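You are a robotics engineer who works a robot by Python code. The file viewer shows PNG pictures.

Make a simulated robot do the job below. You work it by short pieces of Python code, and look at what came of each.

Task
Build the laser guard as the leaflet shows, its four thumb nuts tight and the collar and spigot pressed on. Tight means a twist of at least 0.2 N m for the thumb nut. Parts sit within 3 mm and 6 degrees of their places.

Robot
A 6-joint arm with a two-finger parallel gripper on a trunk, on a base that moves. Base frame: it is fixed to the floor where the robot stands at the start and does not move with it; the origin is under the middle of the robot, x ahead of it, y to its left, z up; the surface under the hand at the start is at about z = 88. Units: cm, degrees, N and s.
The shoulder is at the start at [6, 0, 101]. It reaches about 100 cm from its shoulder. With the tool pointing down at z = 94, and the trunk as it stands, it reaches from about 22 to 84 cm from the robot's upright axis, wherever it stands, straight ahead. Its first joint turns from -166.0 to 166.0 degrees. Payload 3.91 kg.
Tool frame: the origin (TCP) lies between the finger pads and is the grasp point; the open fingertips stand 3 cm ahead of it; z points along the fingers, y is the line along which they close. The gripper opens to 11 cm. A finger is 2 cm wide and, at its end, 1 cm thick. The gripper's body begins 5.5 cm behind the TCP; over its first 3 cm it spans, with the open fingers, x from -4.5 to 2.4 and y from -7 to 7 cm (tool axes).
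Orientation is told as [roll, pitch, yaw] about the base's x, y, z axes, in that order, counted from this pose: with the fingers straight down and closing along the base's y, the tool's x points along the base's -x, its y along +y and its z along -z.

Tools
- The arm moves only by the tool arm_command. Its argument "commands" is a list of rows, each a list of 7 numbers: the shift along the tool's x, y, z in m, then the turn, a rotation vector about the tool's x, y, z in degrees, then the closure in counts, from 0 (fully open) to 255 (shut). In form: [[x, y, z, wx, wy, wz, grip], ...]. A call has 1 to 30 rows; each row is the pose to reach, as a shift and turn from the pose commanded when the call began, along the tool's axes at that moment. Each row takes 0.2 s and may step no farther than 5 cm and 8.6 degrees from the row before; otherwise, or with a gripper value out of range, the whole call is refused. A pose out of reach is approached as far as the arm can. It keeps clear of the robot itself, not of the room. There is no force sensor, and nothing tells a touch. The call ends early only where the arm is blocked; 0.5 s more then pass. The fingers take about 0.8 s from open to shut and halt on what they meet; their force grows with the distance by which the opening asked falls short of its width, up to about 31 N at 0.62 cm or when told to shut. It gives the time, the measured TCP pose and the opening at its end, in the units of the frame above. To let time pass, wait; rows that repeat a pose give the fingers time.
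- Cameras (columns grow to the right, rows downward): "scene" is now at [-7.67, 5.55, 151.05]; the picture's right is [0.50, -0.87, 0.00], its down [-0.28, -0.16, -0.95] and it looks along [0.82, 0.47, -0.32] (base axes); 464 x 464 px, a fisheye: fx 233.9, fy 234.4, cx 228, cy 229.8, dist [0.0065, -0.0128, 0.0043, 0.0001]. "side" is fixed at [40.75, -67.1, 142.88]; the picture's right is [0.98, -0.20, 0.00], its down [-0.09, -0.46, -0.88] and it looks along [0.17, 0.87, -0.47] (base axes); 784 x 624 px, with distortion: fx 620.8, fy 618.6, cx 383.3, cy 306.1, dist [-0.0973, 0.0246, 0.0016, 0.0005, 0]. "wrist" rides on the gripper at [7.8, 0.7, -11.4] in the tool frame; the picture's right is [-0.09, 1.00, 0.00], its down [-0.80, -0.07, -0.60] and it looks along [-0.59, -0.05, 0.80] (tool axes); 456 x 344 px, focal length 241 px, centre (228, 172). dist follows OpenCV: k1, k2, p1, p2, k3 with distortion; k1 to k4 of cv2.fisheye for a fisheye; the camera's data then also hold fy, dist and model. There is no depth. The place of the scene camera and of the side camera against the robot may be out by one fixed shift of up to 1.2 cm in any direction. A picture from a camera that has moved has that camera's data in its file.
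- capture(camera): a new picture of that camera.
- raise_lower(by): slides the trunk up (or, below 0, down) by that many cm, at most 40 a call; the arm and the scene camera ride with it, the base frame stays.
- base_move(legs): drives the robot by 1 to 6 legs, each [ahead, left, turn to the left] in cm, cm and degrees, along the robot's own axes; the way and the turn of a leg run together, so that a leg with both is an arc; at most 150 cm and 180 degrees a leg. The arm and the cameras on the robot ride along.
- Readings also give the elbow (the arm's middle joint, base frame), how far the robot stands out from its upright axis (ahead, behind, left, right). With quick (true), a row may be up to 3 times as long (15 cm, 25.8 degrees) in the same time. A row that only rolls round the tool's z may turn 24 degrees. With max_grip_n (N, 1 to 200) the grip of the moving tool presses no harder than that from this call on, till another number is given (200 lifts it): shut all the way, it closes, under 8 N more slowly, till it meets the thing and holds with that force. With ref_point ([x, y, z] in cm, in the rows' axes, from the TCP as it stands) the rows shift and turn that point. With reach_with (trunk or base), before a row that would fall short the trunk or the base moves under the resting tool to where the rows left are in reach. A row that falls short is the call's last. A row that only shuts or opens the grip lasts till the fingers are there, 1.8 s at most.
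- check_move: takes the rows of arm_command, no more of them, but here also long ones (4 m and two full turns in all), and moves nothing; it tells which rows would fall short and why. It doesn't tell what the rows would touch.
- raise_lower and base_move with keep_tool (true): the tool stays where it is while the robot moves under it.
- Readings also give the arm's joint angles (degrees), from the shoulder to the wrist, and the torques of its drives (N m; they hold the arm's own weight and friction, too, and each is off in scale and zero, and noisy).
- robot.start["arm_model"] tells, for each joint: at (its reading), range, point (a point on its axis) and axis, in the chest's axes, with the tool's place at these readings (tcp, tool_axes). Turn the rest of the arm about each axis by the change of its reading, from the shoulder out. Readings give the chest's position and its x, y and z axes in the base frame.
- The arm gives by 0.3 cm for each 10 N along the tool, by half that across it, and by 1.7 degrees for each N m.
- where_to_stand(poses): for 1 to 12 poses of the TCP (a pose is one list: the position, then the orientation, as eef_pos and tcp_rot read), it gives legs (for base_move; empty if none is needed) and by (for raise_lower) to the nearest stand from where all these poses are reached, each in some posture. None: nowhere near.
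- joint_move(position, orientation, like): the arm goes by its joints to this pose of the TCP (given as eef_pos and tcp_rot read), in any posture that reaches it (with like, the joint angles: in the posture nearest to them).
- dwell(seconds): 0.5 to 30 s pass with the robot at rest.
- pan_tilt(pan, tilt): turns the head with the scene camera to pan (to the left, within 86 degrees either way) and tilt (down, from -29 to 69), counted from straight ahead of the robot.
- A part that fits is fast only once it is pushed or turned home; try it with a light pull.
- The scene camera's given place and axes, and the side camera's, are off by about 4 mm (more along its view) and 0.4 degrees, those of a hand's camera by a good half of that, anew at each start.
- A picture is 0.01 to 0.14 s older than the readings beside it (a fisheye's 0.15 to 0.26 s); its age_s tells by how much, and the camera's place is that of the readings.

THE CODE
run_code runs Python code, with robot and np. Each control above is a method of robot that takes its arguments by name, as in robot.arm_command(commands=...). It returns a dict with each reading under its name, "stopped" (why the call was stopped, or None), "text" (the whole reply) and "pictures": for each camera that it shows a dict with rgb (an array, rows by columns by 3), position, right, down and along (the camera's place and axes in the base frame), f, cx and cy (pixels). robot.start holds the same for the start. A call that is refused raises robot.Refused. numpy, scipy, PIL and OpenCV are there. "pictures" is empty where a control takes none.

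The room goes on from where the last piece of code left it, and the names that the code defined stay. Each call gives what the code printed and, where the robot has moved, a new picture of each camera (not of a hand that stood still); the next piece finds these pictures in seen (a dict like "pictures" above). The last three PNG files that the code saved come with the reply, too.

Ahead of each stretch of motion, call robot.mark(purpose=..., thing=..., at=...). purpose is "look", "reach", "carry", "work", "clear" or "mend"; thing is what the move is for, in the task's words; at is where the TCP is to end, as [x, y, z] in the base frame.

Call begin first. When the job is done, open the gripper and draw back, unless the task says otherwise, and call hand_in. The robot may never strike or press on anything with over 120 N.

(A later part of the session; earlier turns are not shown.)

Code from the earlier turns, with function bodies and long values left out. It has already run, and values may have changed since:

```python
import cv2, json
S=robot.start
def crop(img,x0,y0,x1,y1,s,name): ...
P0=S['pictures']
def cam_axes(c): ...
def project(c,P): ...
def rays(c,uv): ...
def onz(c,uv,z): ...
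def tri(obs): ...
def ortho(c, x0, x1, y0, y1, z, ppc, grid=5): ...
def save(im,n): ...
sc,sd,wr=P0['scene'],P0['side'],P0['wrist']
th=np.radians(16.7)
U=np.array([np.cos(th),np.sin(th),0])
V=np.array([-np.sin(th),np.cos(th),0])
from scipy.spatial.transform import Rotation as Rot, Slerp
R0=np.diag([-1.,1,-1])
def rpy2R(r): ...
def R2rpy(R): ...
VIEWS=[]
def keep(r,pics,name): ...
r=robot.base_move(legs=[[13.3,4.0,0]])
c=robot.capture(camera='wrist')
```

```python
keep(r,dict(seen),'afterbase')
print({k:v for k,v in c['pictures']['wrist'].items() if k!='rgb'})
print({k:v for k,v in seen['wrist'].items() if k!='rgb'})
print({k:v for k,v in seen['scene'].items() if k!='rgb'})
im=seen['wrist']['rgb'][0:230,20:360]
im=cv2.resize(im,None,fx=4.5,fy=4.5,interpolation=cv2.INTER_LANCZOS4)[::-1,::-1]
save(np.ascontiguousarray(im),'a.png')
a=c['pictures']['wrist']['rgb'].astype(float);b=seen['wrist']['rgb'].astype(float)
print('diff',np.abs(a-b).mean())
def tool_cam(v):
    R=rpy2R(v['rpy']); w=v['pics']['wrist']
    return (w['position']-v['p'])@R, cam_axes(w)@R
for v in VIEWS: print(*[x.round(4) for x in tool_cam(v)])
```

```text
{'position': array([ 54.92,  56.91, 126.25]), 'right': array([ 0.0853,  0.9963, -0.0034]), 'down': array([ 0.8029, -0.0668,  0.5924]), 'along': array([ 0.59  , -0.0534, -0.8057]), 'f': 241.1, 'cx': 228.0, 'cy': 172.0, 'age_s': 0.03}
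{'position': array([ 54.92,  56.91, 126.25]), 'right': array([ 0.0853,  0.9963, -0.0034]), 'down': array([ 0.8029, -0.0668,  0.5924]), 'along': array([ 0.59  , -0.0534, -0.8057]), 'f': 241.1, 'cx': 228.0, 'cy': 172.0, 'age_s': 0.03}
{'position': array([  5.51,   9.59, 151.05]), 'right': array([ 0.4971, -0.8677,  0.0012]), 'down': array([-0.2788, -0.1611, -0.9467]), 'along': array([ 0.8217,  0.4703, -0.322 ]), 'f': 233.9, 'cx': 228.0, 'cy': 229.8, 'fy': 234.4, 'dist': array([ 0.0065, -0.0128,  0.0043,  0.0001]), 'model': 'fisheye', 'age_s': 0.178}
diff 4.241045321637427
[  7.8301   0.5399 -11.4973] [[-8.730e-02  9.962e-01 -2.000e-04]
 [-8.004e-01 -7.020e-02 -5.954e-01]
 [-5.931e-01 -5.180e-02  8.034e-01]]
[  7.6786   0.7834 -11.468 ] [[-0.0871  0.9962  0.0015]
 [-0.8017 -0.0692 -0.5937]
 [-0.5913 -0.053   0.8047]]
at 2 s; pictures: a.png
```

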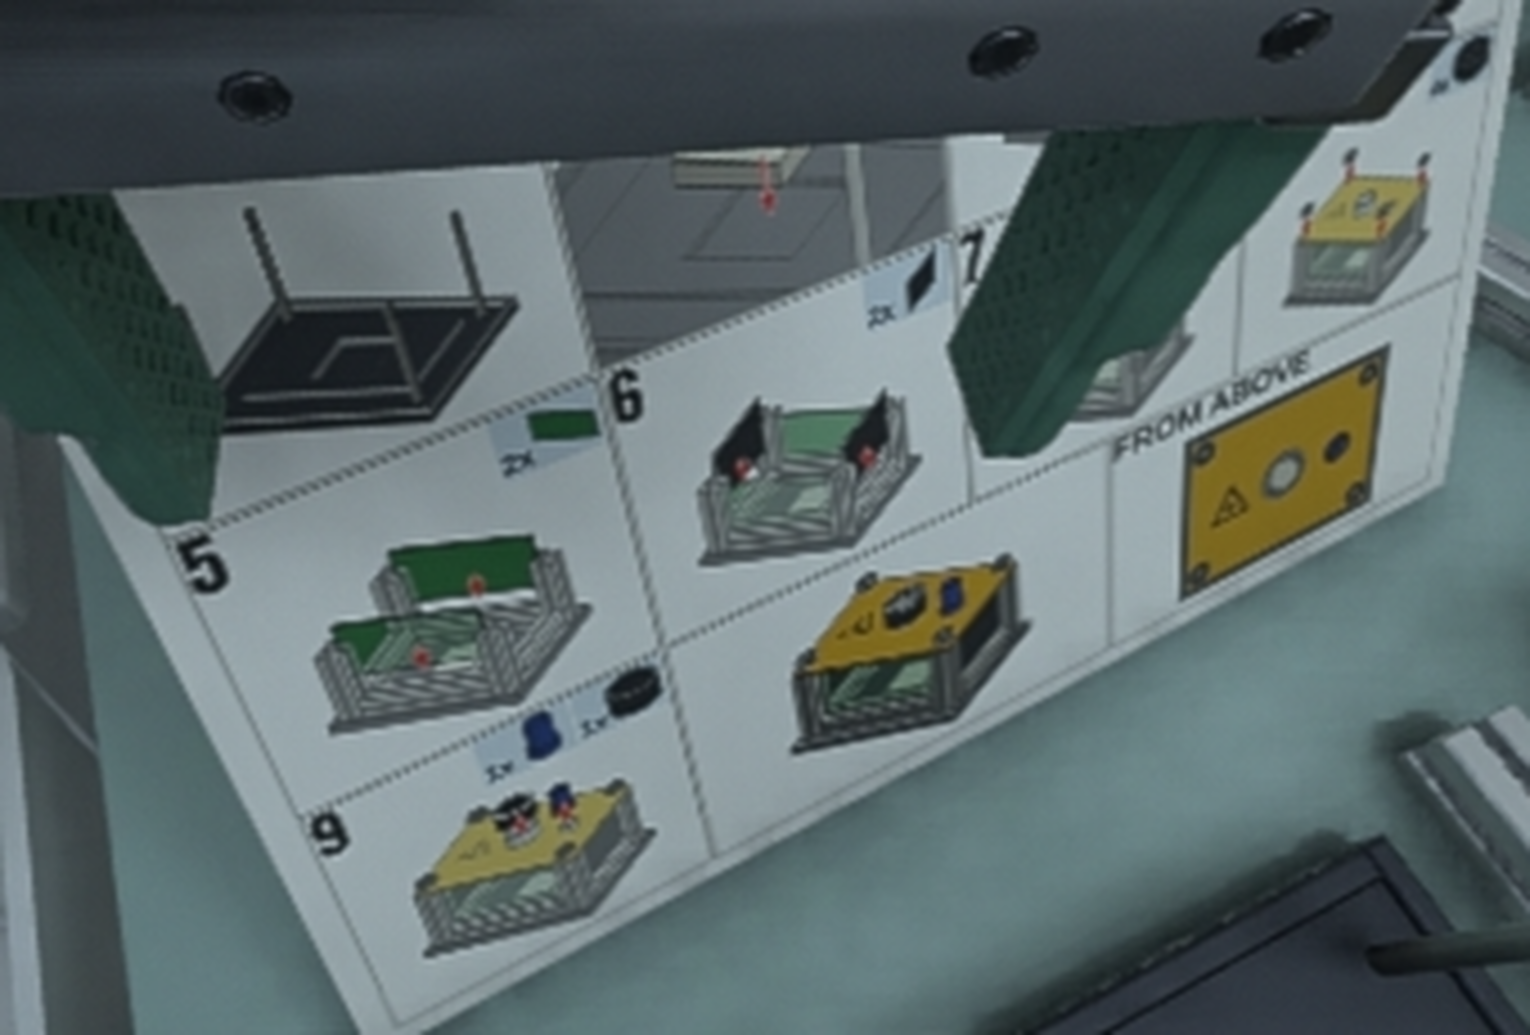

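```python
HE=dict(t=np.array([7.78,0.68,-11.44]),C=None)
def upd_he():
    ts=[];Cs=[]
    for v in VIEWS:
        t,C=tool_cam(v); ts.append(t); Cs.append(C)
    ts+= [np.array([7.8,0.7,-11.4])]*4
    HE['t']=np.mean(ts,0); u,s,vt=np.linalg.svd(np.mean(Cs,0)); HE['C']=u@vt
upd_he()
def tool_from_cam(w):
    R=cam_axes(w).T@HE['C']; return np.array(w['position'])-R@HE['t'],R
CMD=dict(p=None,R=None,g=0)
CMD['p'],CMD['R']=tool_from_cam(seen['wrist'])
print(CMD['p'],R2rpy(CMD['R']))
def g_of(gap): return float(np.clip(255*(1-gap/11.),0,255))
LAST={}
def snap(name,n=3,cams=('wrist','side'),r=None):
    r=r or LAST['r']; pics={}
    for cam in cams:
        L=[robot.capture(camera=cam)['pictures'][cam] for i in range(n)]
        d=dict(L[-1]); d['rgb']=np.clip(np.mean([l['rgb'] for l in L],0)+.5,0,255).astype(np.uint8); pics[cam]=d
    i=keep(r,pics,name); upd_he()
    p,R=tool_from_cam(pics['wrist'])
    print('view',i,name,'tool',p.round(2),R2rpy(R).round(2),'| cmd',CMD['p'].round(2),R2rpy(CMD['R']).round(2),'| err',(p-CMD['p']).round(2),'gap',r['finger_gap'])
    return i
def send(poses,**kw):
    # poses: list of (p,R,g)
    while poses:
        part,poses=poses[:30],poses[30:]
        rows=[]
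        for p,R,g in part:
            d=CMD['R'].T@(p-CMD['p'])/100; w=Rot.from_matrix(CMD['R'].T@R).as_rotvec(degrees=True)
            rows.append([float(x) for x in (*d,*w,g)])
        r=robot.arm_command(commands=rows,**kw); LAST['r']=r
        CMD['p'],CMD['R'],CMD['g']=np.array(part[-1][0]),part[-1][1],part[-1][2]
        if r['stopped']:
            print('STOPPED',r['text']); raise RuntimeError(r['stopped'])
    print('t',r['time'],'eef',r['eef_pos'],r['tcp_rot'],'gap',r['finger_gap'],'q',r['joint angles'],'tq',r['joint torques'])
    return r
def plan(wps,v=22.,w=40.,acc=45.,blend=4.,vend=0.):
    # wps: list of (pos, rpy or None, grip or None[, speed of the leg to it]); corners are rounded
    X=[np.r_[CMD['p'],R2rpy(CMD['R']),CMD['g']]]; sp=[]
    for wp in wps:
        x=X[-1].copy(); x[:3]=wp[0]
        if len(wp)>1 and wp[1] is not None: x[3:6]=wp[1] if np.ndim(wp[1]) else [0,0,wp[1]]
        if len(wp)>2 and wp[2] is not None: x[6]=wp[2]
        x[5]=X[-1][5]+(x[5]-X[-1][5]+180)%360-180
        X.append(x); sp.append(wp[3] if len(wp)>3 else v)
    X=np.array(X)
    def dist(a,b): return max(np.linalg.norm(a[:3]-b[:3]),np.linalg.norm(a[3:6]-b[3:6])*v/w,1e-6)
    pts=[X[0]];vs=[sp[0]]
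    def line(a,b,s):
        for t in np.linspace(0,1,max(2,int(dist(a,b)*20)))[1:]: pts.append(a+(b-a)*t); vs.append(s)
    cur=X[0]
    for i in range(1,len(X)):
        if i<len(X)-1:
            d0,d1=dist(X[i-1],X[i]),dist(X[i],X[i+1])
            bl=blend[i-1] if np.ndim(blend) else blend
            a=X[i]+(X[i-1]-X[i])*min(bl/d0,.5); b=X[i]+(X[i+1]-X[i])*min(bl/d1,.5)
            line(cur,a,sp[i-1])
            for t in np.linspace(0,1,60)[1:]:
                pts.append((1-t)**2*a+2*t*(1-t)*X[i]+t*t*b); vs.append(sp[i-1]*(1-t)+sp[i]*t)
            cur=b
        else: line(cur,X[i],sp[i-1])
    pts=np.array(pts); vs=np.array(vs,float)
    ds=np.array([dist(pts[i],pts[i+1]) for i in range(len(pts)-1)])
    vs[0]=1.;vs[-1]=max(vend,.5)
    for i in range(1,len(vs)): vs[i]=min(vs[i],np.sqrt(vs[i-1]**2+2*acc*ds[i-1]))
    for i in range(len(vs)-2,-1,-1): vs[i]=min(vs[i],np.sqrt(vs[i+1]**2+2*acc*.6*ds[i]))
    T=np.r_[0,np.cumsum(ds/((vs[1:]+vs[:-1])/2))]
    n=max(1,int(np.ceil(T[-1]/.2)))
    out=[]
    for t in np.linspace(0,T[-1],n+1)[1:]:
        x=np.array([np.interp(t,T,pts[:,k]) for k in range(7)])
        out.append((x[:3],rpy2R(x[3:6]),float(np.clip(x[6],0,255))))
    return out
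def go(wps,kw=None,**k): return send(plan(wps,**k),**(kw or {}))
robot.mark(purpose='reach',thing='white tile',at=[60,-11,91.5])
r=go([([59,20,113],-8,None)])
print(r['pictures'].keys())
i=snap('way1')
crop(VIEWS[i]['pics']['wrist']['rgb'],0,0,456,240,3,'a.png')
```

```text
[ 62.67311634  56.20832278 114.80181569] [-0.143099    0.16509745  0.1040318 ]
t 5.0 eef [59.04, 19.92, 112.99] [0.2, -0.2, -8.1] gap 10.99 q [-30.3, 16.4, 0.0, 81.9, 0.0, 81.4, 38.6] tq [1.78, -11.16, -0.75, -8.17, -1.11, 0.65, -0.25]
dict_keys([])
view 2 way1 tool [ 59.05  19.86 112.9 ] [ 0.19 -0.22 -8.14] | cmd [ 59.  20. 113.] [ 0.  0. -8.] | err [ 0.05 -0.14 -0.1 ] gap 10.99
at 5 s; pictures: scene, wrist, side, a.png
```

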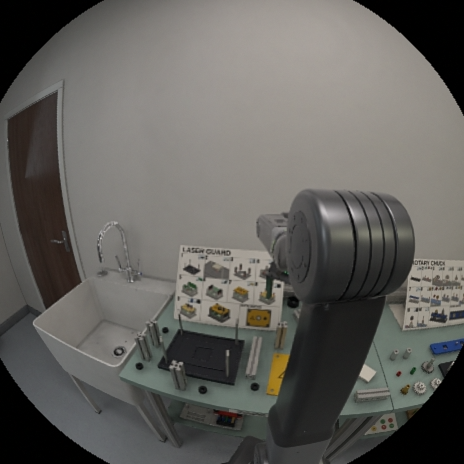

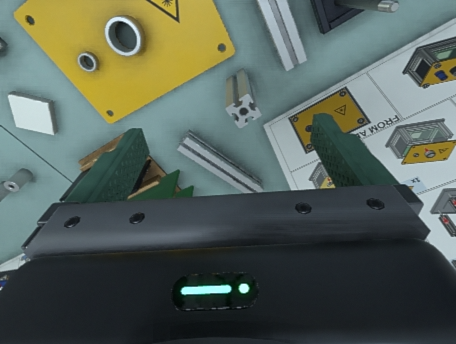

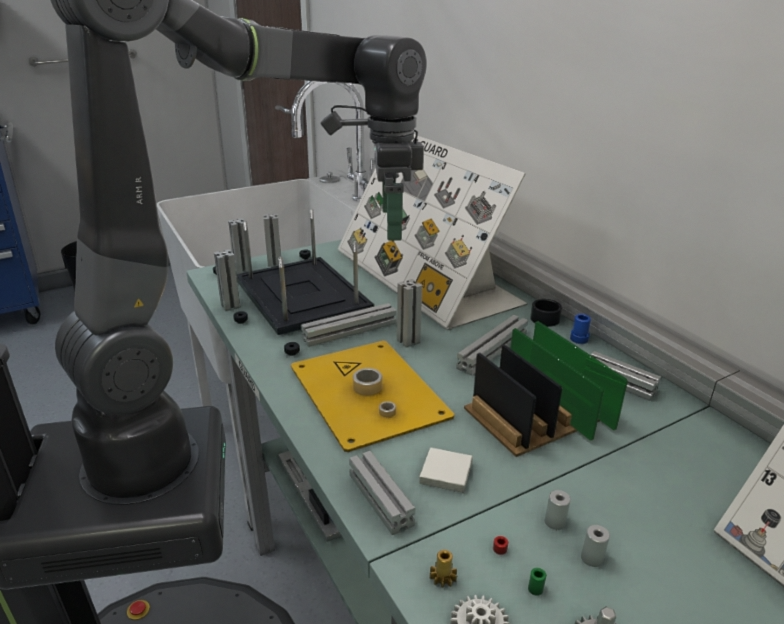

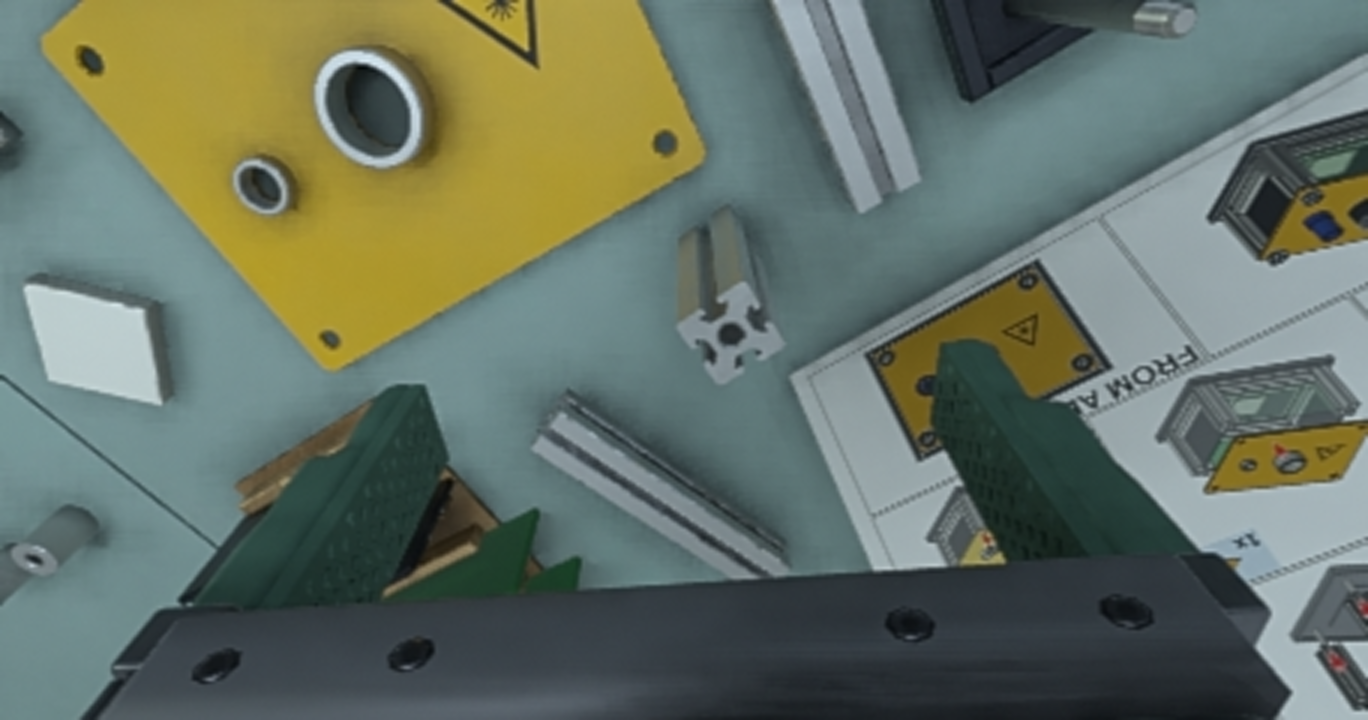

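```python
r=go([([59.5,-8,108],-25,g_of(8)),([60,-10.3,99],-27,g_of(7.5))],blend=6)
i=snap('tile hover',cams=('wrist','side','scene'))
crop(VIEWS[i]['pics']['wrist']['rgb'],0,0,456,240,3,'a.png')
```

```text
t 8.4 eef [59.86, -10.68, 98.88] [0.1, -0.1, -27.3] gap 7.58 q [11.2, 25.6, 0.0, 94.8, 0.0, 59.5, 16.1] tq [1.7, -13.07, -0.58, -6.09, -0.96, 0.63, -0.28]
view 3 tile hover tool [ 59.9  -10.6   98.86] [  0.1   -0.09 -27.31] | cmd [ 60.  -10.3  99. ] [  0.   0. -27.] | err [-0.1  -0.3  -0.14] gap 7.58
at 8 s; pictures: scene, wrist, side, a.png
```

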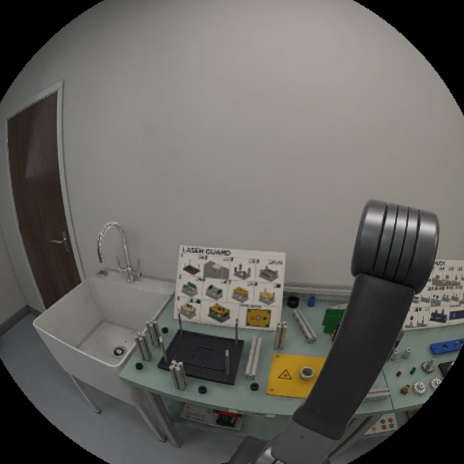

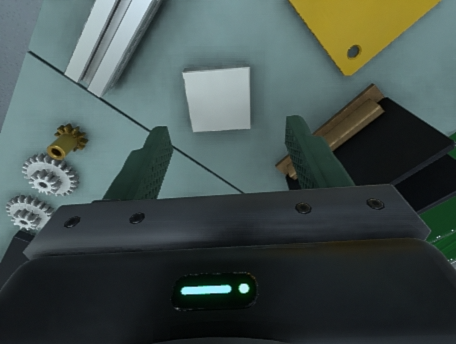

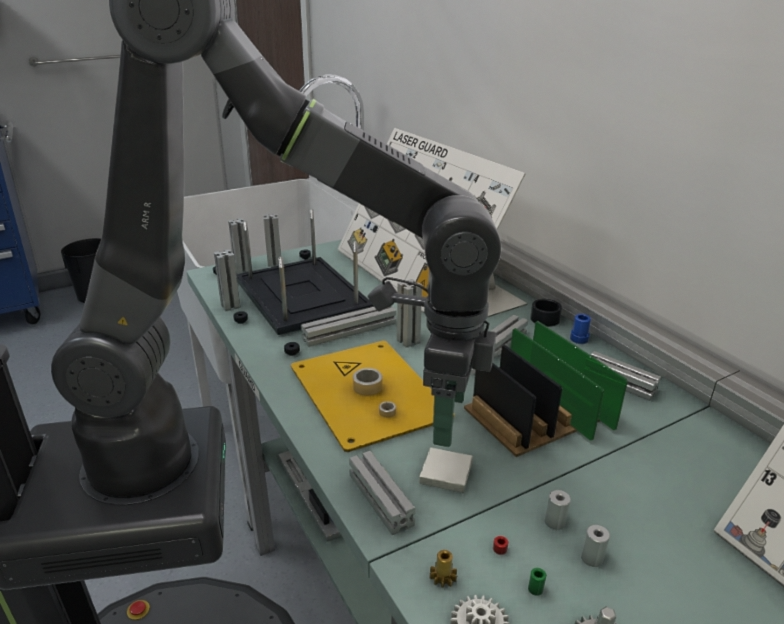

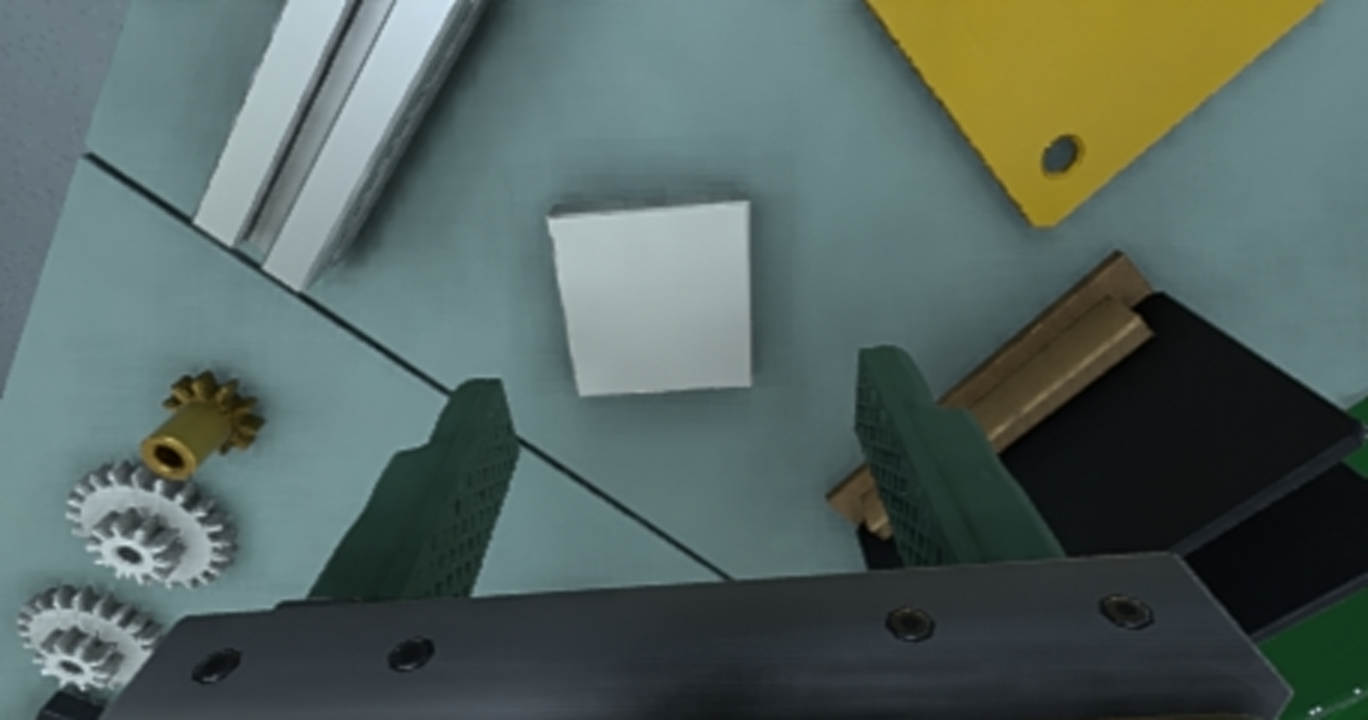

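```python
def zoom(c,x0,y0,x1,y1,s,lines=(),pts=(),gamma=1.,ticks=10):
    img=c['rgb'] if isinstance(c,dict) else c
    x0=max(0,int(x0));y0=max(0,int(y0));x1=int(x1);y1=int(y1)
    im=img[y0:y1,x0:x1]
    if gamma!=1: im=(255*(im/255.)**gamma).astype(np.uint8)
    im=cv2.resize(im,None,fx=s,fy=s,interpolation=cv2.INTER_CUBIC)
    f=lambda uv:((np.asarray(uv)-[x0,y0]+.5)*s-.5)
    for L in lines:
        col=(255,0,0)
        if isinstance(L,tuple): L,col=L
        q=f(project(c,L)); cv2.polylines(im,[np.round(q*16).astype(np.int32)],False,col,1,cv2.LINE_AA,4)
    for P in pts:
        q=f(project(c,P)[0] if len(P)==3 else P); cv2.circle(im,tuple(int(a) for a in np.round(q*16)),32,(255,0,255),1,cv2.LINE_AA,4)
    if ticks:
        for x in range(-(-x0//ticks)*ticks,x1,ticks):
            X=int(round((x-x0+.5)*s-.5)); cv2.line(im,(X,0),(X,6),(255,255,0),1); cv2.putText(im,str(x),(X-10,17),0,.35,(255,255,0),1)
        for y in range(-(-y0//ticks)*ticks,y1,ticks):
            Y=int(round((y-y0+.5)*s-.5)); cv2.line(im,(0,Y),(6,Y),(255,255,0),1); cv2.putText(im,str(y),(8,Y+4),0,.35,(255,255,0),1)
    return im
def fingers(w,gap):
    p,R=tool_from_cam(w); L=[]
    for s in(-1,1):
        y=s*gap/2
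        L.append(p+np.array([[1,y,-3],[1,y,3],[-1,y,3],[-1,y,-3]])@R.T)
        L.append(p+np.array([[1,y,3],[1,y+s,3],[1,y+s,1]])@R.T)
    return L
w=VIEWS[3]['pics']['wrist']
save(zoom(w,110,100,350,210,6,fingers(w,7.58),gamma=.7),'a.png')
w=VIEWS[3]['pics']['side']
save(zoom(w,360,270,510,500,5,fingers(VIEWS[3]['pics']['wrist'],7.58),gamma=.7),'b.png')
```

```text
at 8 s; pictures: a.png, b.png
```

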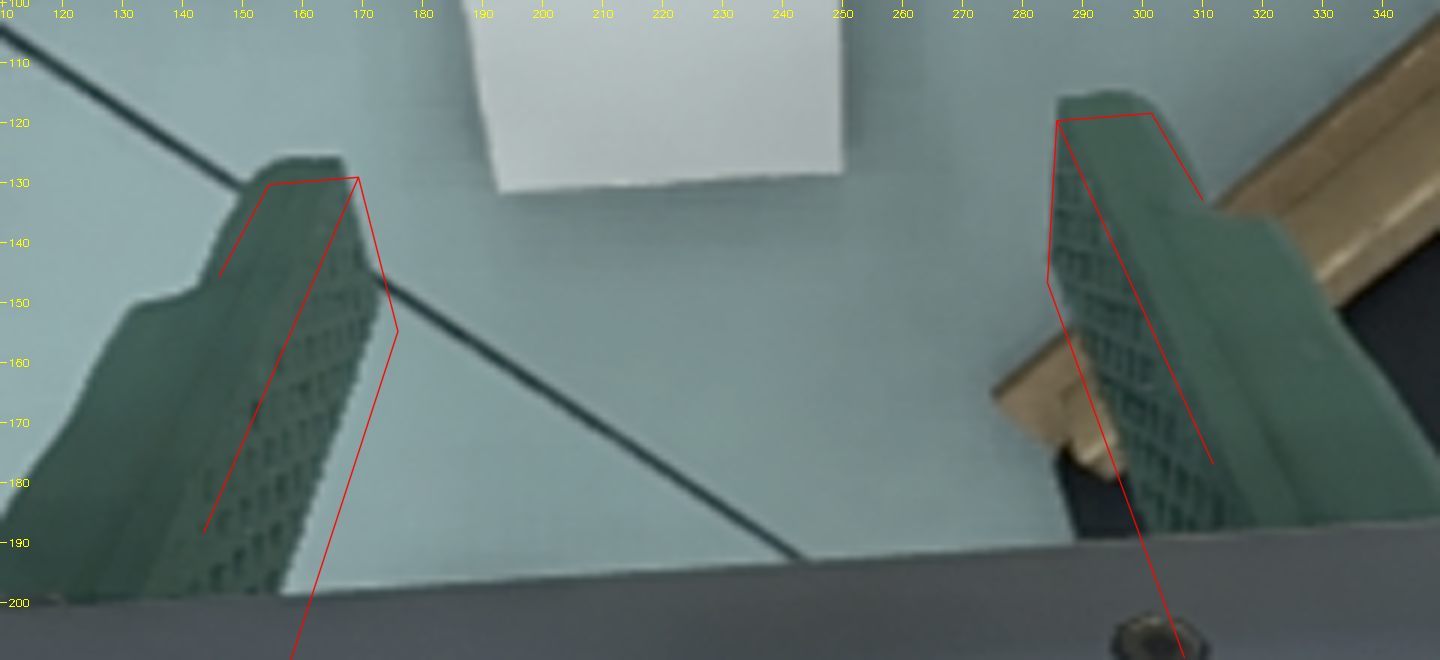

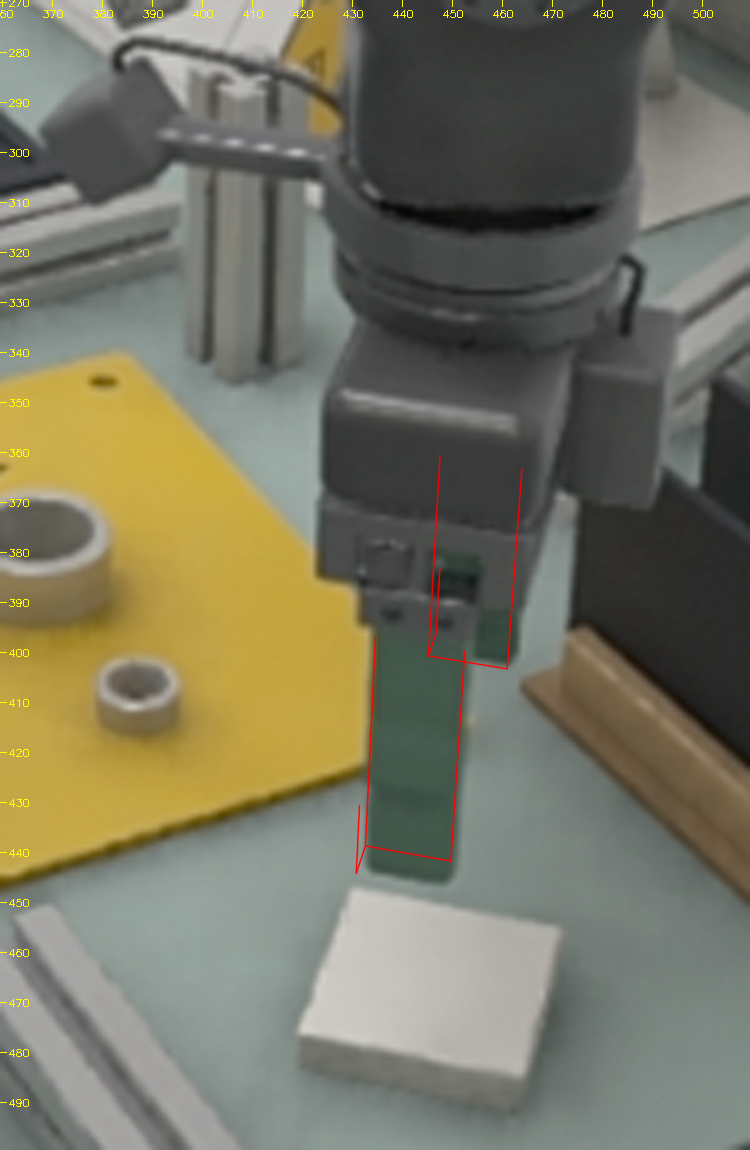

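```python
from scipy.optimize import least_squares
from scipy.ndimage import map_coordinates, gaussian_filter1d
PAR=dict(wrist=np.zeros(6),side=np.zeros(6),scene=np.zeros(6),zt=np.array([88.]))
def fixcam(vi,kind,par=None):
    par=par or PAR; c=dict(VIEWS[vi]['pics'][kind]); d=par[kind]; A=cam_axes(c)
    pos=np.array(c['position'],float)+d[:3]@A
    A=Rot.from_rotvec(d[3:],degrees=True).as_matrix()@A
    c.update(position=pos,right=A[0],down=A[1],along=A[2]); return c
def tool(vi): return tool_from_cam(VIEWS[vi]['pics']['wrist'])
def Rz(a):
    a=np.radians(a); return np.array([[np.cos(a),-np.sin(a),0],[np.sin(a),np.cos(a),0],[0,0,1]])
# rough point fit
f3=lambda X,Y:np.array([(X+.5)/3-.5,(Y+.5)/3-.5])
f4=lambda X,Y:np.array([180+(X+.5)/4-.5,180+(Y+.5)/4-.5])
PTS={'hFL':[(0,'side',f4(803,665)),(0,'wrist',f3(127,376)),(2,'wrist',f3(665,142))],
 'hFR':[(0,'side',f4(1046,930)),(2,'wrist',f3(330,339)),(3,'wrist',f3(1061,155))],
 'hNR':[(0,'side',f4(684,1043)),(2,'wrist',f3(90,59))],
 't1':[(3,'wrist',f3(548,216)),(2,'wrist',f3(24,284)),(3,'side',np.array([419.2,476.3]))],
 't2':[(3,'wrist',f3(750,201)),(2,'wrist',f3(143,309)),(3,'side',np.array([429.5,446.7]))],
 't3':[(3,'wrist',f3(751,386)),(2,'wrist',f3(163,404)),(3,'side',np.array([471.6,455]))],
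 't4':[(3,'wrist',f3(580,396)),(2,'wrist',f3(49,381)),(3,'side',np.array([464.7,484.8]))],
 'rodFR':[(0,'side',f4(700,248)),(0,'wrist',f3(248,452)),(2,'wrist',f3(1181,19))],
 'rodFL':[(0,'side',f4(527,120)),(0,'wrist',f3(718,262))],
 'bFR':[(0,'wrist',f3(352,385)),(2,'wrist',f3(970,100)),(0,'side',f4(777,497)),(1,'wrist',np.array([20+(1529-1380+.5)/4.5-.5,(1034-838+.5)/4.5-.5]))],
 'leafR':[(2,'wrist',f3(790,376)),(1,'wrist',np.array([20+(1529-1444+.5)/4.5-.5,(1034-487+.5)/4.5-.5])),(0,'side',np.array([447.2,327.5]))],
 'post4':[(2,'wrist',f3(731,334)),(0,'wrist',f3(84,561)),(0,'side',f4(918,417))],
}
names=list(PTS)
X0=[tri([(fixcam(v,k),uv) for v,k,uv in PTS[n]])[0] for n in names]
def res(x):
    par=dict(wrist=x[:6],side=x[6:12]); out=[x[:3]/.25,x[3:6]/.3,x[6:9]/.8,x[9:12]/.5]
    for j,n in enumerate(names):
        for v,k,uv in PTS[n]: out.append((project(fixcam(v,k,par),x[12+3*j:15+3*j])[0]-uv)/.5)
    p,R=tool(3); c=fixcam(3,'wrist',par)
    out.append((project(c,p+R@[1,-3.79,3])[0]-[166.7,125.7])/1.5); out.append((project(c,p+R@[1,3.79,3])[0]-[286,115.7])/1.5)
    return np.concatenate(out)
s=least_squares(res,np.r_[np.zeros(12),np.ravel(X0)],loss='soft_l1')
PAR['wrist'],PAR['side']=s.x[:6],s.x[6:12]
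print(s.x[:12].round(2),np.sqrt(np.diag(np.linalg.inv(s.jac.T@s.jac)))[:12].round(2))
for j,n in enumerate(names): print(n,s.x[12+3*j:15+3*j].round(2),[np.round(project(fixcam(v,k),s.x[12+3*j:15+3*j])[0]-uv,1) for v,k,uv in PTS[n]])
print(res(s.x)[-4:]*1.5)
```

```text
[ 0.09  0.02  0.13  0.62  0.19 -0.05 -0.03 -0.13 -0.18  0.15  0.1  -0.12] [0.09 0.1  0.22 0.23 0.15 0.11 0.39 0.49 0.4  0.26 0.22 0.25]
hFL [57.37 19.37 88.44] [array([ 0.2, -0.2]), array([ 0.1, -0.2]), array([-0.1,  0. ])]
hFR [6.233e+01 6.000e-02 8.846e+01] [array([-0., -0.]), array([ 0., -0.]), array([-0.,  0.])]
hNR [48.81 -3.33 88.4 ] [array([-0.4,  0. ]), array([0. , 0.3])]
t1 [ 55.98 -12.54  89.17] [array([0.3, 0. ]), array([-0.4, -0.8]), array([0.3, 0. ])]
t2 [58.56 -7.65 89.32] [array([-0.4, -0.3]), array([0.3, 0.4]), array([ 0.2, -0.2])]
t3 [ 63.42 -10.3   89.28] [array([ 0.1, -0.6]), array([-0.4,  0.4]), array([0.3, 0.1])]
t4 [ 60.83 -15.17  89.29] [array([-0.1,  0.1]), array([0.2, 0.3]), array([-0.5,  0.1])]
rodFR [ 55.57  33.96 101.47] [array([-0.3,  0.1]), array([-0.2, -0.6]), array([0.2, 0.5])]
rodFL [ 49.82  53.2  101.35] [array([ 0.3, -0.1]), array([-0. , -0.1])]
bFR [58.65 32.38 89.36] [array([-0.5, -0.1]), array([ 0.5, -0. ]), array([-0.1,  0.5]), array([0. , 0.4])]
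leafR [69.96 23.09 88.4 ] [array([-0.4, -0.2]), array([0.2, 0.8]), array([-0.4, -0.1])]
post4 [62.48 20.85 98.76] [array([0.1, 0.1]), array([-0.1, -0.7]), array([ 0.2, -0.1])]
[ 1.43394364  0.02566527 -0.29359936  0.30356434]
at 8 s; pictures: none, as the robot has not moved
```

```python
np.set_printoptions(suppress=True,linewidth=160)
def seg(a,b,vis=True,step=.35,trim=.15,w=1.):
    a=np.array(a,float);b=np.array(b,float);L=np.linalg.norm(b-a)
    n=step if isinstance(step,int) else 12
    t=np.linspace(trim/L,1-trim/L,n)[:,None]
    return a+(b-a)*t,np.tile((b-a)/L,(n,1)),np.full(n,float(bool(vis))*w)
def circ(c,r,n=24,R=None,arc=None,w=1.):
    a=np.linspace(0,2*np.pi,n,endpoint=False) if arc is None else np.radians(np.linspace(arc[0],arc[1],n))
    R=np.eye(3) if R is None else R
    return np.array(c)+r*np.c_[np.cos(a),np.sin(a),0*a]@R.T,np.c_[-np.sin(a),np.cos(a),0*a]@R.T,np.full(n,w)
def cylsil(cp,c,r,z0,z1,n=10,R=None,w=1.):
    R=np.eye(3) if R is None else R
    c=np.array([c[0],c[1],c[2] if len(c)>2 else 0.]); d=(cp-c)@R; D=np.hypot(d[0],d[1]); a0=np.arctan2(d[1],d[0]); da=np.arccos(min(r/D,1))
    return [seg(c+R@[r*np.cos(a),r*np.sin(a),z0],c+R@[r*np.cos(a),r*np.sin(a),z1],step=n,trim=.01,w=w) for a in(a0-da,a0+da)]
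def box(cp,c,R,h,top=True,vert=False,bot=False,n=12,trim=.25):
    # c centre, R axes, h half sizes; top = +z face
    c=np.array(c,float); q=(cp-c)@R; out=[]
    fv=lambda ax,s: s*q[ax]>h[ax]
    for ax in(0,1):
        o=1-ax
        for s in(-1,1):
            for sz,on in((1,top),(-1,bot)):
                if not on: continue
                a=np.zeros(3);a[ax]=s*h[ax];a[2]=sz*h[2];b=a.copy();a[o]=-h[o];b[o]=h[o]
                out.append(seg(c+R@a,c+R@b,fv(ax,s) or fv(2,sz),step=n,trim=trim))
    if vert:
        for sx in(-1,1):
            for sy in(-1,1):
                out.append(seg(c+R@[sx*h[0],sy*h[1],-h[2]],c+R@[sx*h[0],sy*h[1],h[2]],(fv(0,sx)!=fv(1,sy)) if vert=='sil' else (fv(0,sx) or fv(1,sy)),step=n,trim=trim))
    return out
def wmask(vi):
    c=fixcam(vi,'wrist'); p,R=tool(vi); g=VIEWS[vi]['gap']; m=np.ones((344,456),np.uint8)
    cv2.fillPoly(m,[np.array([[0,225],[50,200],[410,180],[456,200],[456,344],[0,344]])],0)
    for s in(-1,1):
        for za,zb,tk in((3.05,1,1.1),(1.3,-5.5,2.1)):
            P=[p+R@[x,s*(g/2+y),z] for x in(-1.05,1.05) for y in(-.05,tk) for z in(za,zb)]
            cv2.fillConvexPoly(m,cv2.convexHull(np.round(project(c,P)).astype(np.int32)),0)
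    return cv2.erode(m,np.ones((5,5),np.uint8))
def measure(vi,kind,c,P,T,vis,rng,thr=5.,usemask=True):
    img=VIEWS[vi]['pics'][kind]['rgb'].astype(float); H,W=img.shape[:2]
    uv=project(c,P); t=project(c,P+T*.05)-uv; t/=np.linalg.norm(t,axis=1,keepdims=True)+1e-12; n=np.c_[-t[:,1],t[:,0]]
    ok=(vis>0)&(uv[:,0]>2)&(uv[:,0]<W-3)&(uv[:,1]>2)&(uv[:,1]<H-3)&(((P-c['position'])@c['along'])>1)
    if kind=='wrist' and usemask:
        m=VIEWS[vi].setdefault('mask',None)
        if m is None: m=VIEWS[vi]['mask']=wmask(vi)
        ok&=m[np.clip(uv[:,1],0,H-1).astype(int),np.clip(uv[:,0],0,W-1).astype(int)]>0
    s=np.arange(-rng-2,rng+2.01,.25); prof=0
    for o in(-1.,0,1.):
        q=uv[:,None,:]+n[:,None,:]*s[None,:,None]+t[:,None,:]*o
        prof=prof+np.stack([map_coordinates(img[...,k],[q[...,1],q[...,0]],order=1,mode='nearest') for k in range(3)],-1)/3
    G=np.linalg.norm(gaussian_filter1d(prof,2.2,axis=1,order=1),axis=2)*4/np.sqrt(3)
    Gw=G*np.exp(-.5*(s/(rng*1.3))**2); pk=np.zeros_like(G,bool); pk[:,1:-1]=(G[:,1:-1]>=G[:,:-2])&(G[:,1:-1]>G[:,2:])
    Gw=np.where(pk&(np.abs(s)<=rng),Gw,0); j=np.clip(Gw.argmax(1),1,len(s)-2); ii=np.arange(len(j))
    a,b,d=G[ii,j-1],G[ii,j],G[ii,j+1]; off=s[j]+.25*np.clip(.5*(a-d)/(a-2*b+d-1e-9),-1,1)
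    ok&=(Gw[ii,j]>0)&(b>thr)
    return ok,uv+n*off[:,None],n
def cat(L): return [np.concatenate([l[k] for l in L]) for k in range(3)]
PRI={}
def fit(items,free,rngs=(3,2,1.5),extra=None,thr=5.,verbose=True):
    # items: (view,kind,fn(par,campos)) ; free: {name: indices or None}
    idx=[(k,np.arange(len(PAR[k])) if v is None else np.array(v)) for k,v in free.items()]
    def unpack(x):
        par=dict(PAR);o=0
        for k,ii in idx: par[k]=PAR[k].astype(float).copy(); par[k][ii]=x[o:o+len(ii)]; o+=len(ii)
        return par
    for rng in rngs:
        M=[]
        for vi,kind,fn in items:
            c=fixcam(vi,kind); P,T,vis=cat(fn(PAR,c['position'])); ok,q,n=measure(vi,kind,c,P,T,vis,rng,thr); M.append((ok,q[ok],n[ok],vis[ok]))
        def resi(x,split=False):
            par=unpack(x); out=[]; cams={}
            for (vi,kind,fn),(ok,q,n,w) in zip(items,M):
                if not ok.any(): out.append(np.zeros(0)); continue
                c=cams.get((vi,kind)) or cams.setdefault((vi,kind),fixcam(vi,kind,par))
                P=cat(fn(par,c['position']))[0][ok]
                e=((project(c,P)-q)*n).sum(1)
                out.append(e if split else np.sign(e)*np.sqrt(np.log1p((e/.4)**2))*w)
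            if split: return out
            for k,ii in idx:
                if k in PRI: out.append(((par[k]-PRI[k][0])/PRI[k][1])[ii])
            if extra: out.append(extra(par))
            return np.concatenate(out)
        x0=np.concatenate([PAR[k][ii] for k,ii in idx]).astype(float)
        s=least_squares(resi,x0,x_scale=1.,diff_step=None,max_nfev=15)
        E=resi(s.x,True); PAR.update(unpack(s.x))
    sd=np.sqrt(np.diag(np.linalg.pinv(s.jac.T@s.jac)));o=0
    if verbose:
        for k,ii in idx: print(k,PAR[k].round(3),'sd',sd[o:o+len(ii)].round(3)); o+=len(ii)
        print(' '.join('%d%s:%d/%.2f'%(it[0],it[1][0],len(e),np.median(np.abs(e)) if len(e) else 0) for it,e in zip(items,E)))
def show(vi,kind,fns,s=None,margin=12,gamma=.75,roi=None,maxpx=1100):
    c=fixcam(vi,kind); L=[]
    for fn in fns: L+=[l[0] for l in fn(PAR,c['position']) if l[2].any()]
    uv=project(c,np.concatenate(L)); H,W=c['rgb'].shape[:2]
    uv=uv[(uv[:,0]>0)&(uv[:,0]<W)&(uv[:,1]>0)&(uv[:,1]<H)]
    x0,y0=np.maximum(uv.min(0)-margin,0);x1,y1=np.minimum(uv.max(0)+margin,[W,H])
    if roi: x0,y0,x1,y1=roi
    s=s or max(1,min(10,int(maxpx/max(x1-x0,y1-y0))))
    return zoom(c,x0,y0,x1,y1,s,L,gamma=gamma,ticks=10 if s>3 else 20)
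def side_by(ims):
    H=max(i.shape[0] for i in ims); return np.concatenate([np.pad(i,((0,H-i.shape[0]),(0,6),(0,0))) for i in ims],1)
PRI['wrist']=(np.zeros(6),np.array([.25]*3+[.35]*3)); PRI['side']=(np.zeros(6),np.array([.7]*3+[.45]*3))
PAR['tile']=np.array([59.7,-11.42,-28.3,5.5,89.27])
def m_tile(par,cp):
    x,y,a,L,z=par['tile']; return box(cp,[x,y,z-.55],Rz(a),[L/2,L/2,.55])
# lid: x,y,yaw,hole half spacing (u,v), half size (u,v), top z, hole r
PAR['lid']=np.array([53.09,8.02,14.2,6.97,9.97,8.5,11.5,88.44,.45])
def m_lid(par,cp):
    x,y,a,hu,hv,su,sv,z,r=par['lid']; R=Rz(a); c=np.array([x,y,z]); q=(cp-c)@R; out=[]
    for s in(-1,1):
        out.append(seg(c+R@[s*su,-sv,-.3*(s*q[0]>su)*0],c+R@[s*su,sv,0],s*q[0]<su,step=24,trim=.8))
        out.append(seg(c+R@[-su,s*sv,0],c+R@[su,s*sv,0],s*q[1]<sv,step=20,trim=.8))
        for t in(-1,1): out.append(circ(c+R@[s*hu,t*hv,0],r,12))
    return out
save(side_by([show(2,'wrist',[m_lid,m_tile]),]),'a.png')
save(zoom(fixcam(0,'wrist'),0,0,280,165,5,gamma=.55),'b.png')
save(zoom(fixcam(0,'side'),205,200,400,350,7,gamma=.55),'c.png')
```

```text
at 8 s; pictures: a.png, b.png, c.png
```

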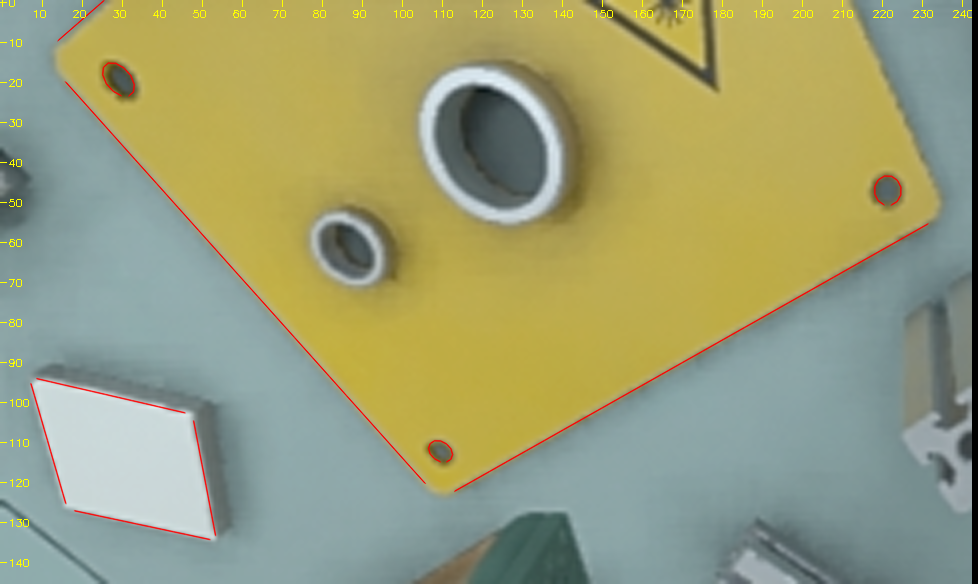

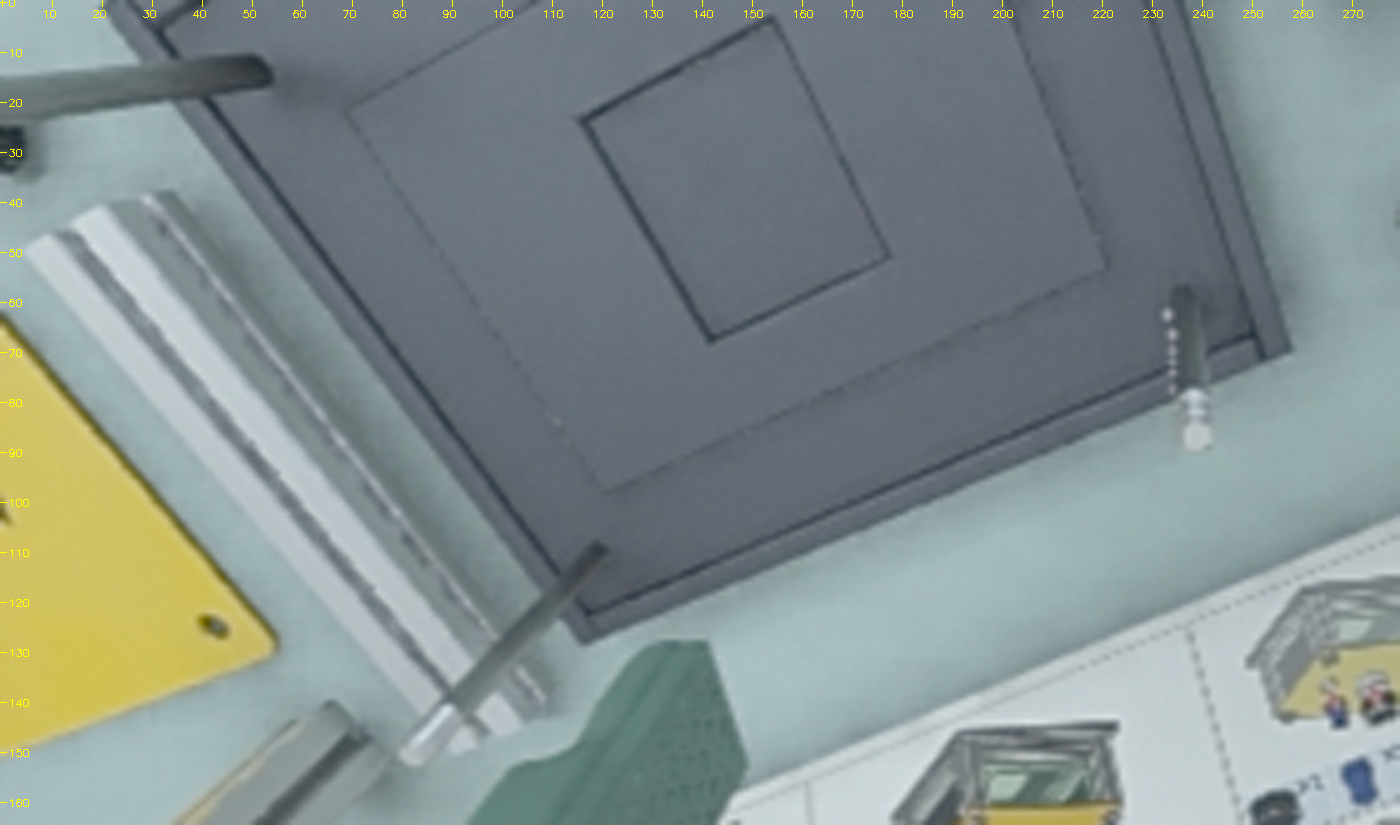

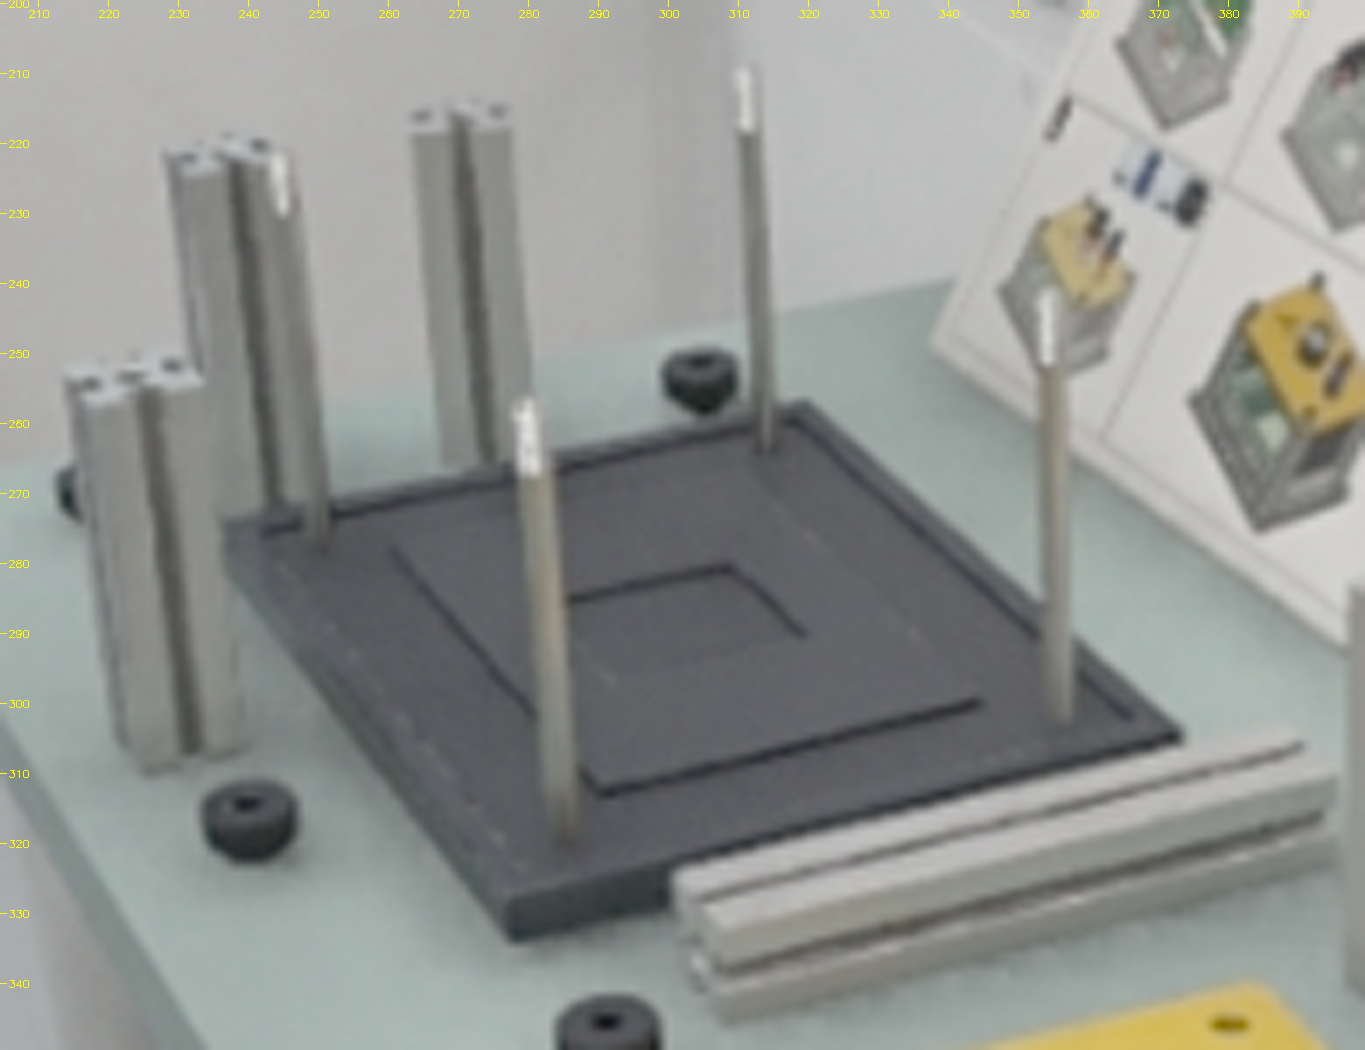

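```python
# base: x,y,yaw,rod u,rod v,outer u,outer v,top z,rod r,tip z
PAR['base']=np.array([46.0,41.6,16.6,7,10,9.4,12.4,89.38,.35,101.4])
def bpt(u,v,z=0,par=None):
    b=(par or PAR)['base']; return np.array([b[0],b[1],z])+Rz(b[2])@[u,v,0]
RODS={'FL':(1,1),'FR':(1,-1),'NL':(-1,1),'NR':(-1,-1)}
def rod(n,z=0,par=None):
    b=(par or PAR)['base']; s=RODS[n]; return bpt(s[0]*b[3],s[1]*b[4],z,par)
def m_baseedge(par,cp):
    x,y,a,hu,hv,su,sv,z,r,zt=par['base']; R=Rz(a); c=np.array([x,y,z]); q=(cp-c)@R; out=[]
    for s in(-1,1):
        out.append(seg(c+R@[s*su,-sv,0],c+R@[s*su,sv,0],s*q[0]<su,step=24,trim=.4))
        out.append(seg(c+R@[-su,s*sv,0],c+R@[su,s*sv,0],s*q[1]<sv,step=20,trim=.4))
    return out
def m_rods(which=RODS,z0=90.,z1=99.3):
    def f(par,cp):
        out=[]
        for n in which: out+=cylsil(cp,rod(n,0,par),par['base'][8],z0,z1,n=12)
        return out
    return f
def m_tips(which=RODS):
    return lambda par,cp:[circ(rod(n,par['base'][9],par),.3,10) for n in which]
def ex_f(par):
    p,R=tool(3); c=fixcam(3,'wrist',par)
    return np.r_[(project(c,p+R@[1,-3.79,3])[0]-[166.7,125.7])/1.,(project(c,p+R@[1,3.79,3])[0]-[286,115.7])/1.]
IT=[(0,'side',m_lid),(0,'wrist',m_lid),(2,'wrist',m_lid),(3,'wrist',m_lid),(2,'side',m_tile),(2,'wrist',m_tile),(3,'wrist',m_tile),
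    (2,'side',m_baseedge),(0,'wrist',m_baseedge),(1,'wrist',m_baseedge),(2,'wrist',m_baseedge),(2,'side',m_rods()),(0,'wrist',m_rods()),(1,'wrist',m_rods(['FR'])),(2,'wrist',m_rods(['FR']))]
fit(IT,dict(base=range(9),lid=None,tile=None),rngs=(3,2))
fit(IT,dict(wrist=None,side=None,base=range(9),lid=None,tile=None),rngs=(1.5,1.5),extra=ex_f)
print(ex_f(PAR))
save(show(0,'wrist',[m_baseedge,m_rods(),m_tips()],gamma=.55,maxpx=1400),'a.png')
save(show(2,'side',[m_baseedge,m_rods(),m_tips()],gamma=.55,maxpx=1400),'b.png')
save(show(2,'wrist',[m_baseedge,m_rods(),m_tips()],gamma=.55,roi=(300,0,420,50)),'c.png')
```

```text
base [ 45.978  41.53   16.994   6.973  10.093   9.52   12.547  89.471   0.379 101.4  ] sd [0.007 0.011 0.042 0.006 0.015 0.017 0.017 0.025 0.005]
lid [53.129  8.026 14.29   6.943  9.977  8.447 11.488 88.417  0.462] sd [0.009 0.01  0.043 0.01  0.011 0.012 0.019 0.012 0.007]
tile [ 59.684 -11.439 -28.486   5.548  89.258] sd [0.007 0.006 0.166 0.009 0.01 ]
0s:92/0.14 0w:25/0.12 2w:82/0.14 3w:20/0.63 2s:48/0.07 2w:48/0.16 3w:48/0.09 2s:43/0.41 0w:52/0.17 1w:4/0.03 2w:5/0.10 2s:89/0.20 0w:58/0.51 1w:17/0.19 2w:11/0.49
wrist [0.068 0.044 0.237 0.489 0.159 0.049] sd [0.044 0.055 0.13  0.064 0.046 0.033]
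side [-0.199  0.22  -0.446 -0.044 -0.03  -0.081] sd [0.112 0.183 0.125 0.071 0.054 0.061]
base [ 46.027  41.568  17.029   6.978  10.041   9.408  12.48   89.591   0.382 101.4  ] sd [0.061 0.045 0.055 0.007 0.013 0.026 0.021 0.138 0.005]
lid [53.15   8.02  14.255  6.941 10.004  8.459 11.515 88.345  0.461] sd [0.062 0.047 0.051 0.012 0.013 0.015 0.021 0.139 0.007]
tile [ 59.719 -11.489 -28.428   5.563  89.118] sd [0.064 0.051 0.167 0.012 0.141]
0s:92/0.10 0w:25/0.17 2w:82/0.15 3w:20/0.27 2s:48/0.08 2w:48/0.09 3w:48/0.10 2s:41/0.13 0w:51/0.10 1w:4/0.05 2w:5/0.39 2s:88/0.16 0w:56/0.23 1w:16/0.17 2w:11/0.28
[ 1.25515077 -0.13223186  0.32807215  0.29084199]
at 8 s; pictures: a.png, b.png, c.png
```

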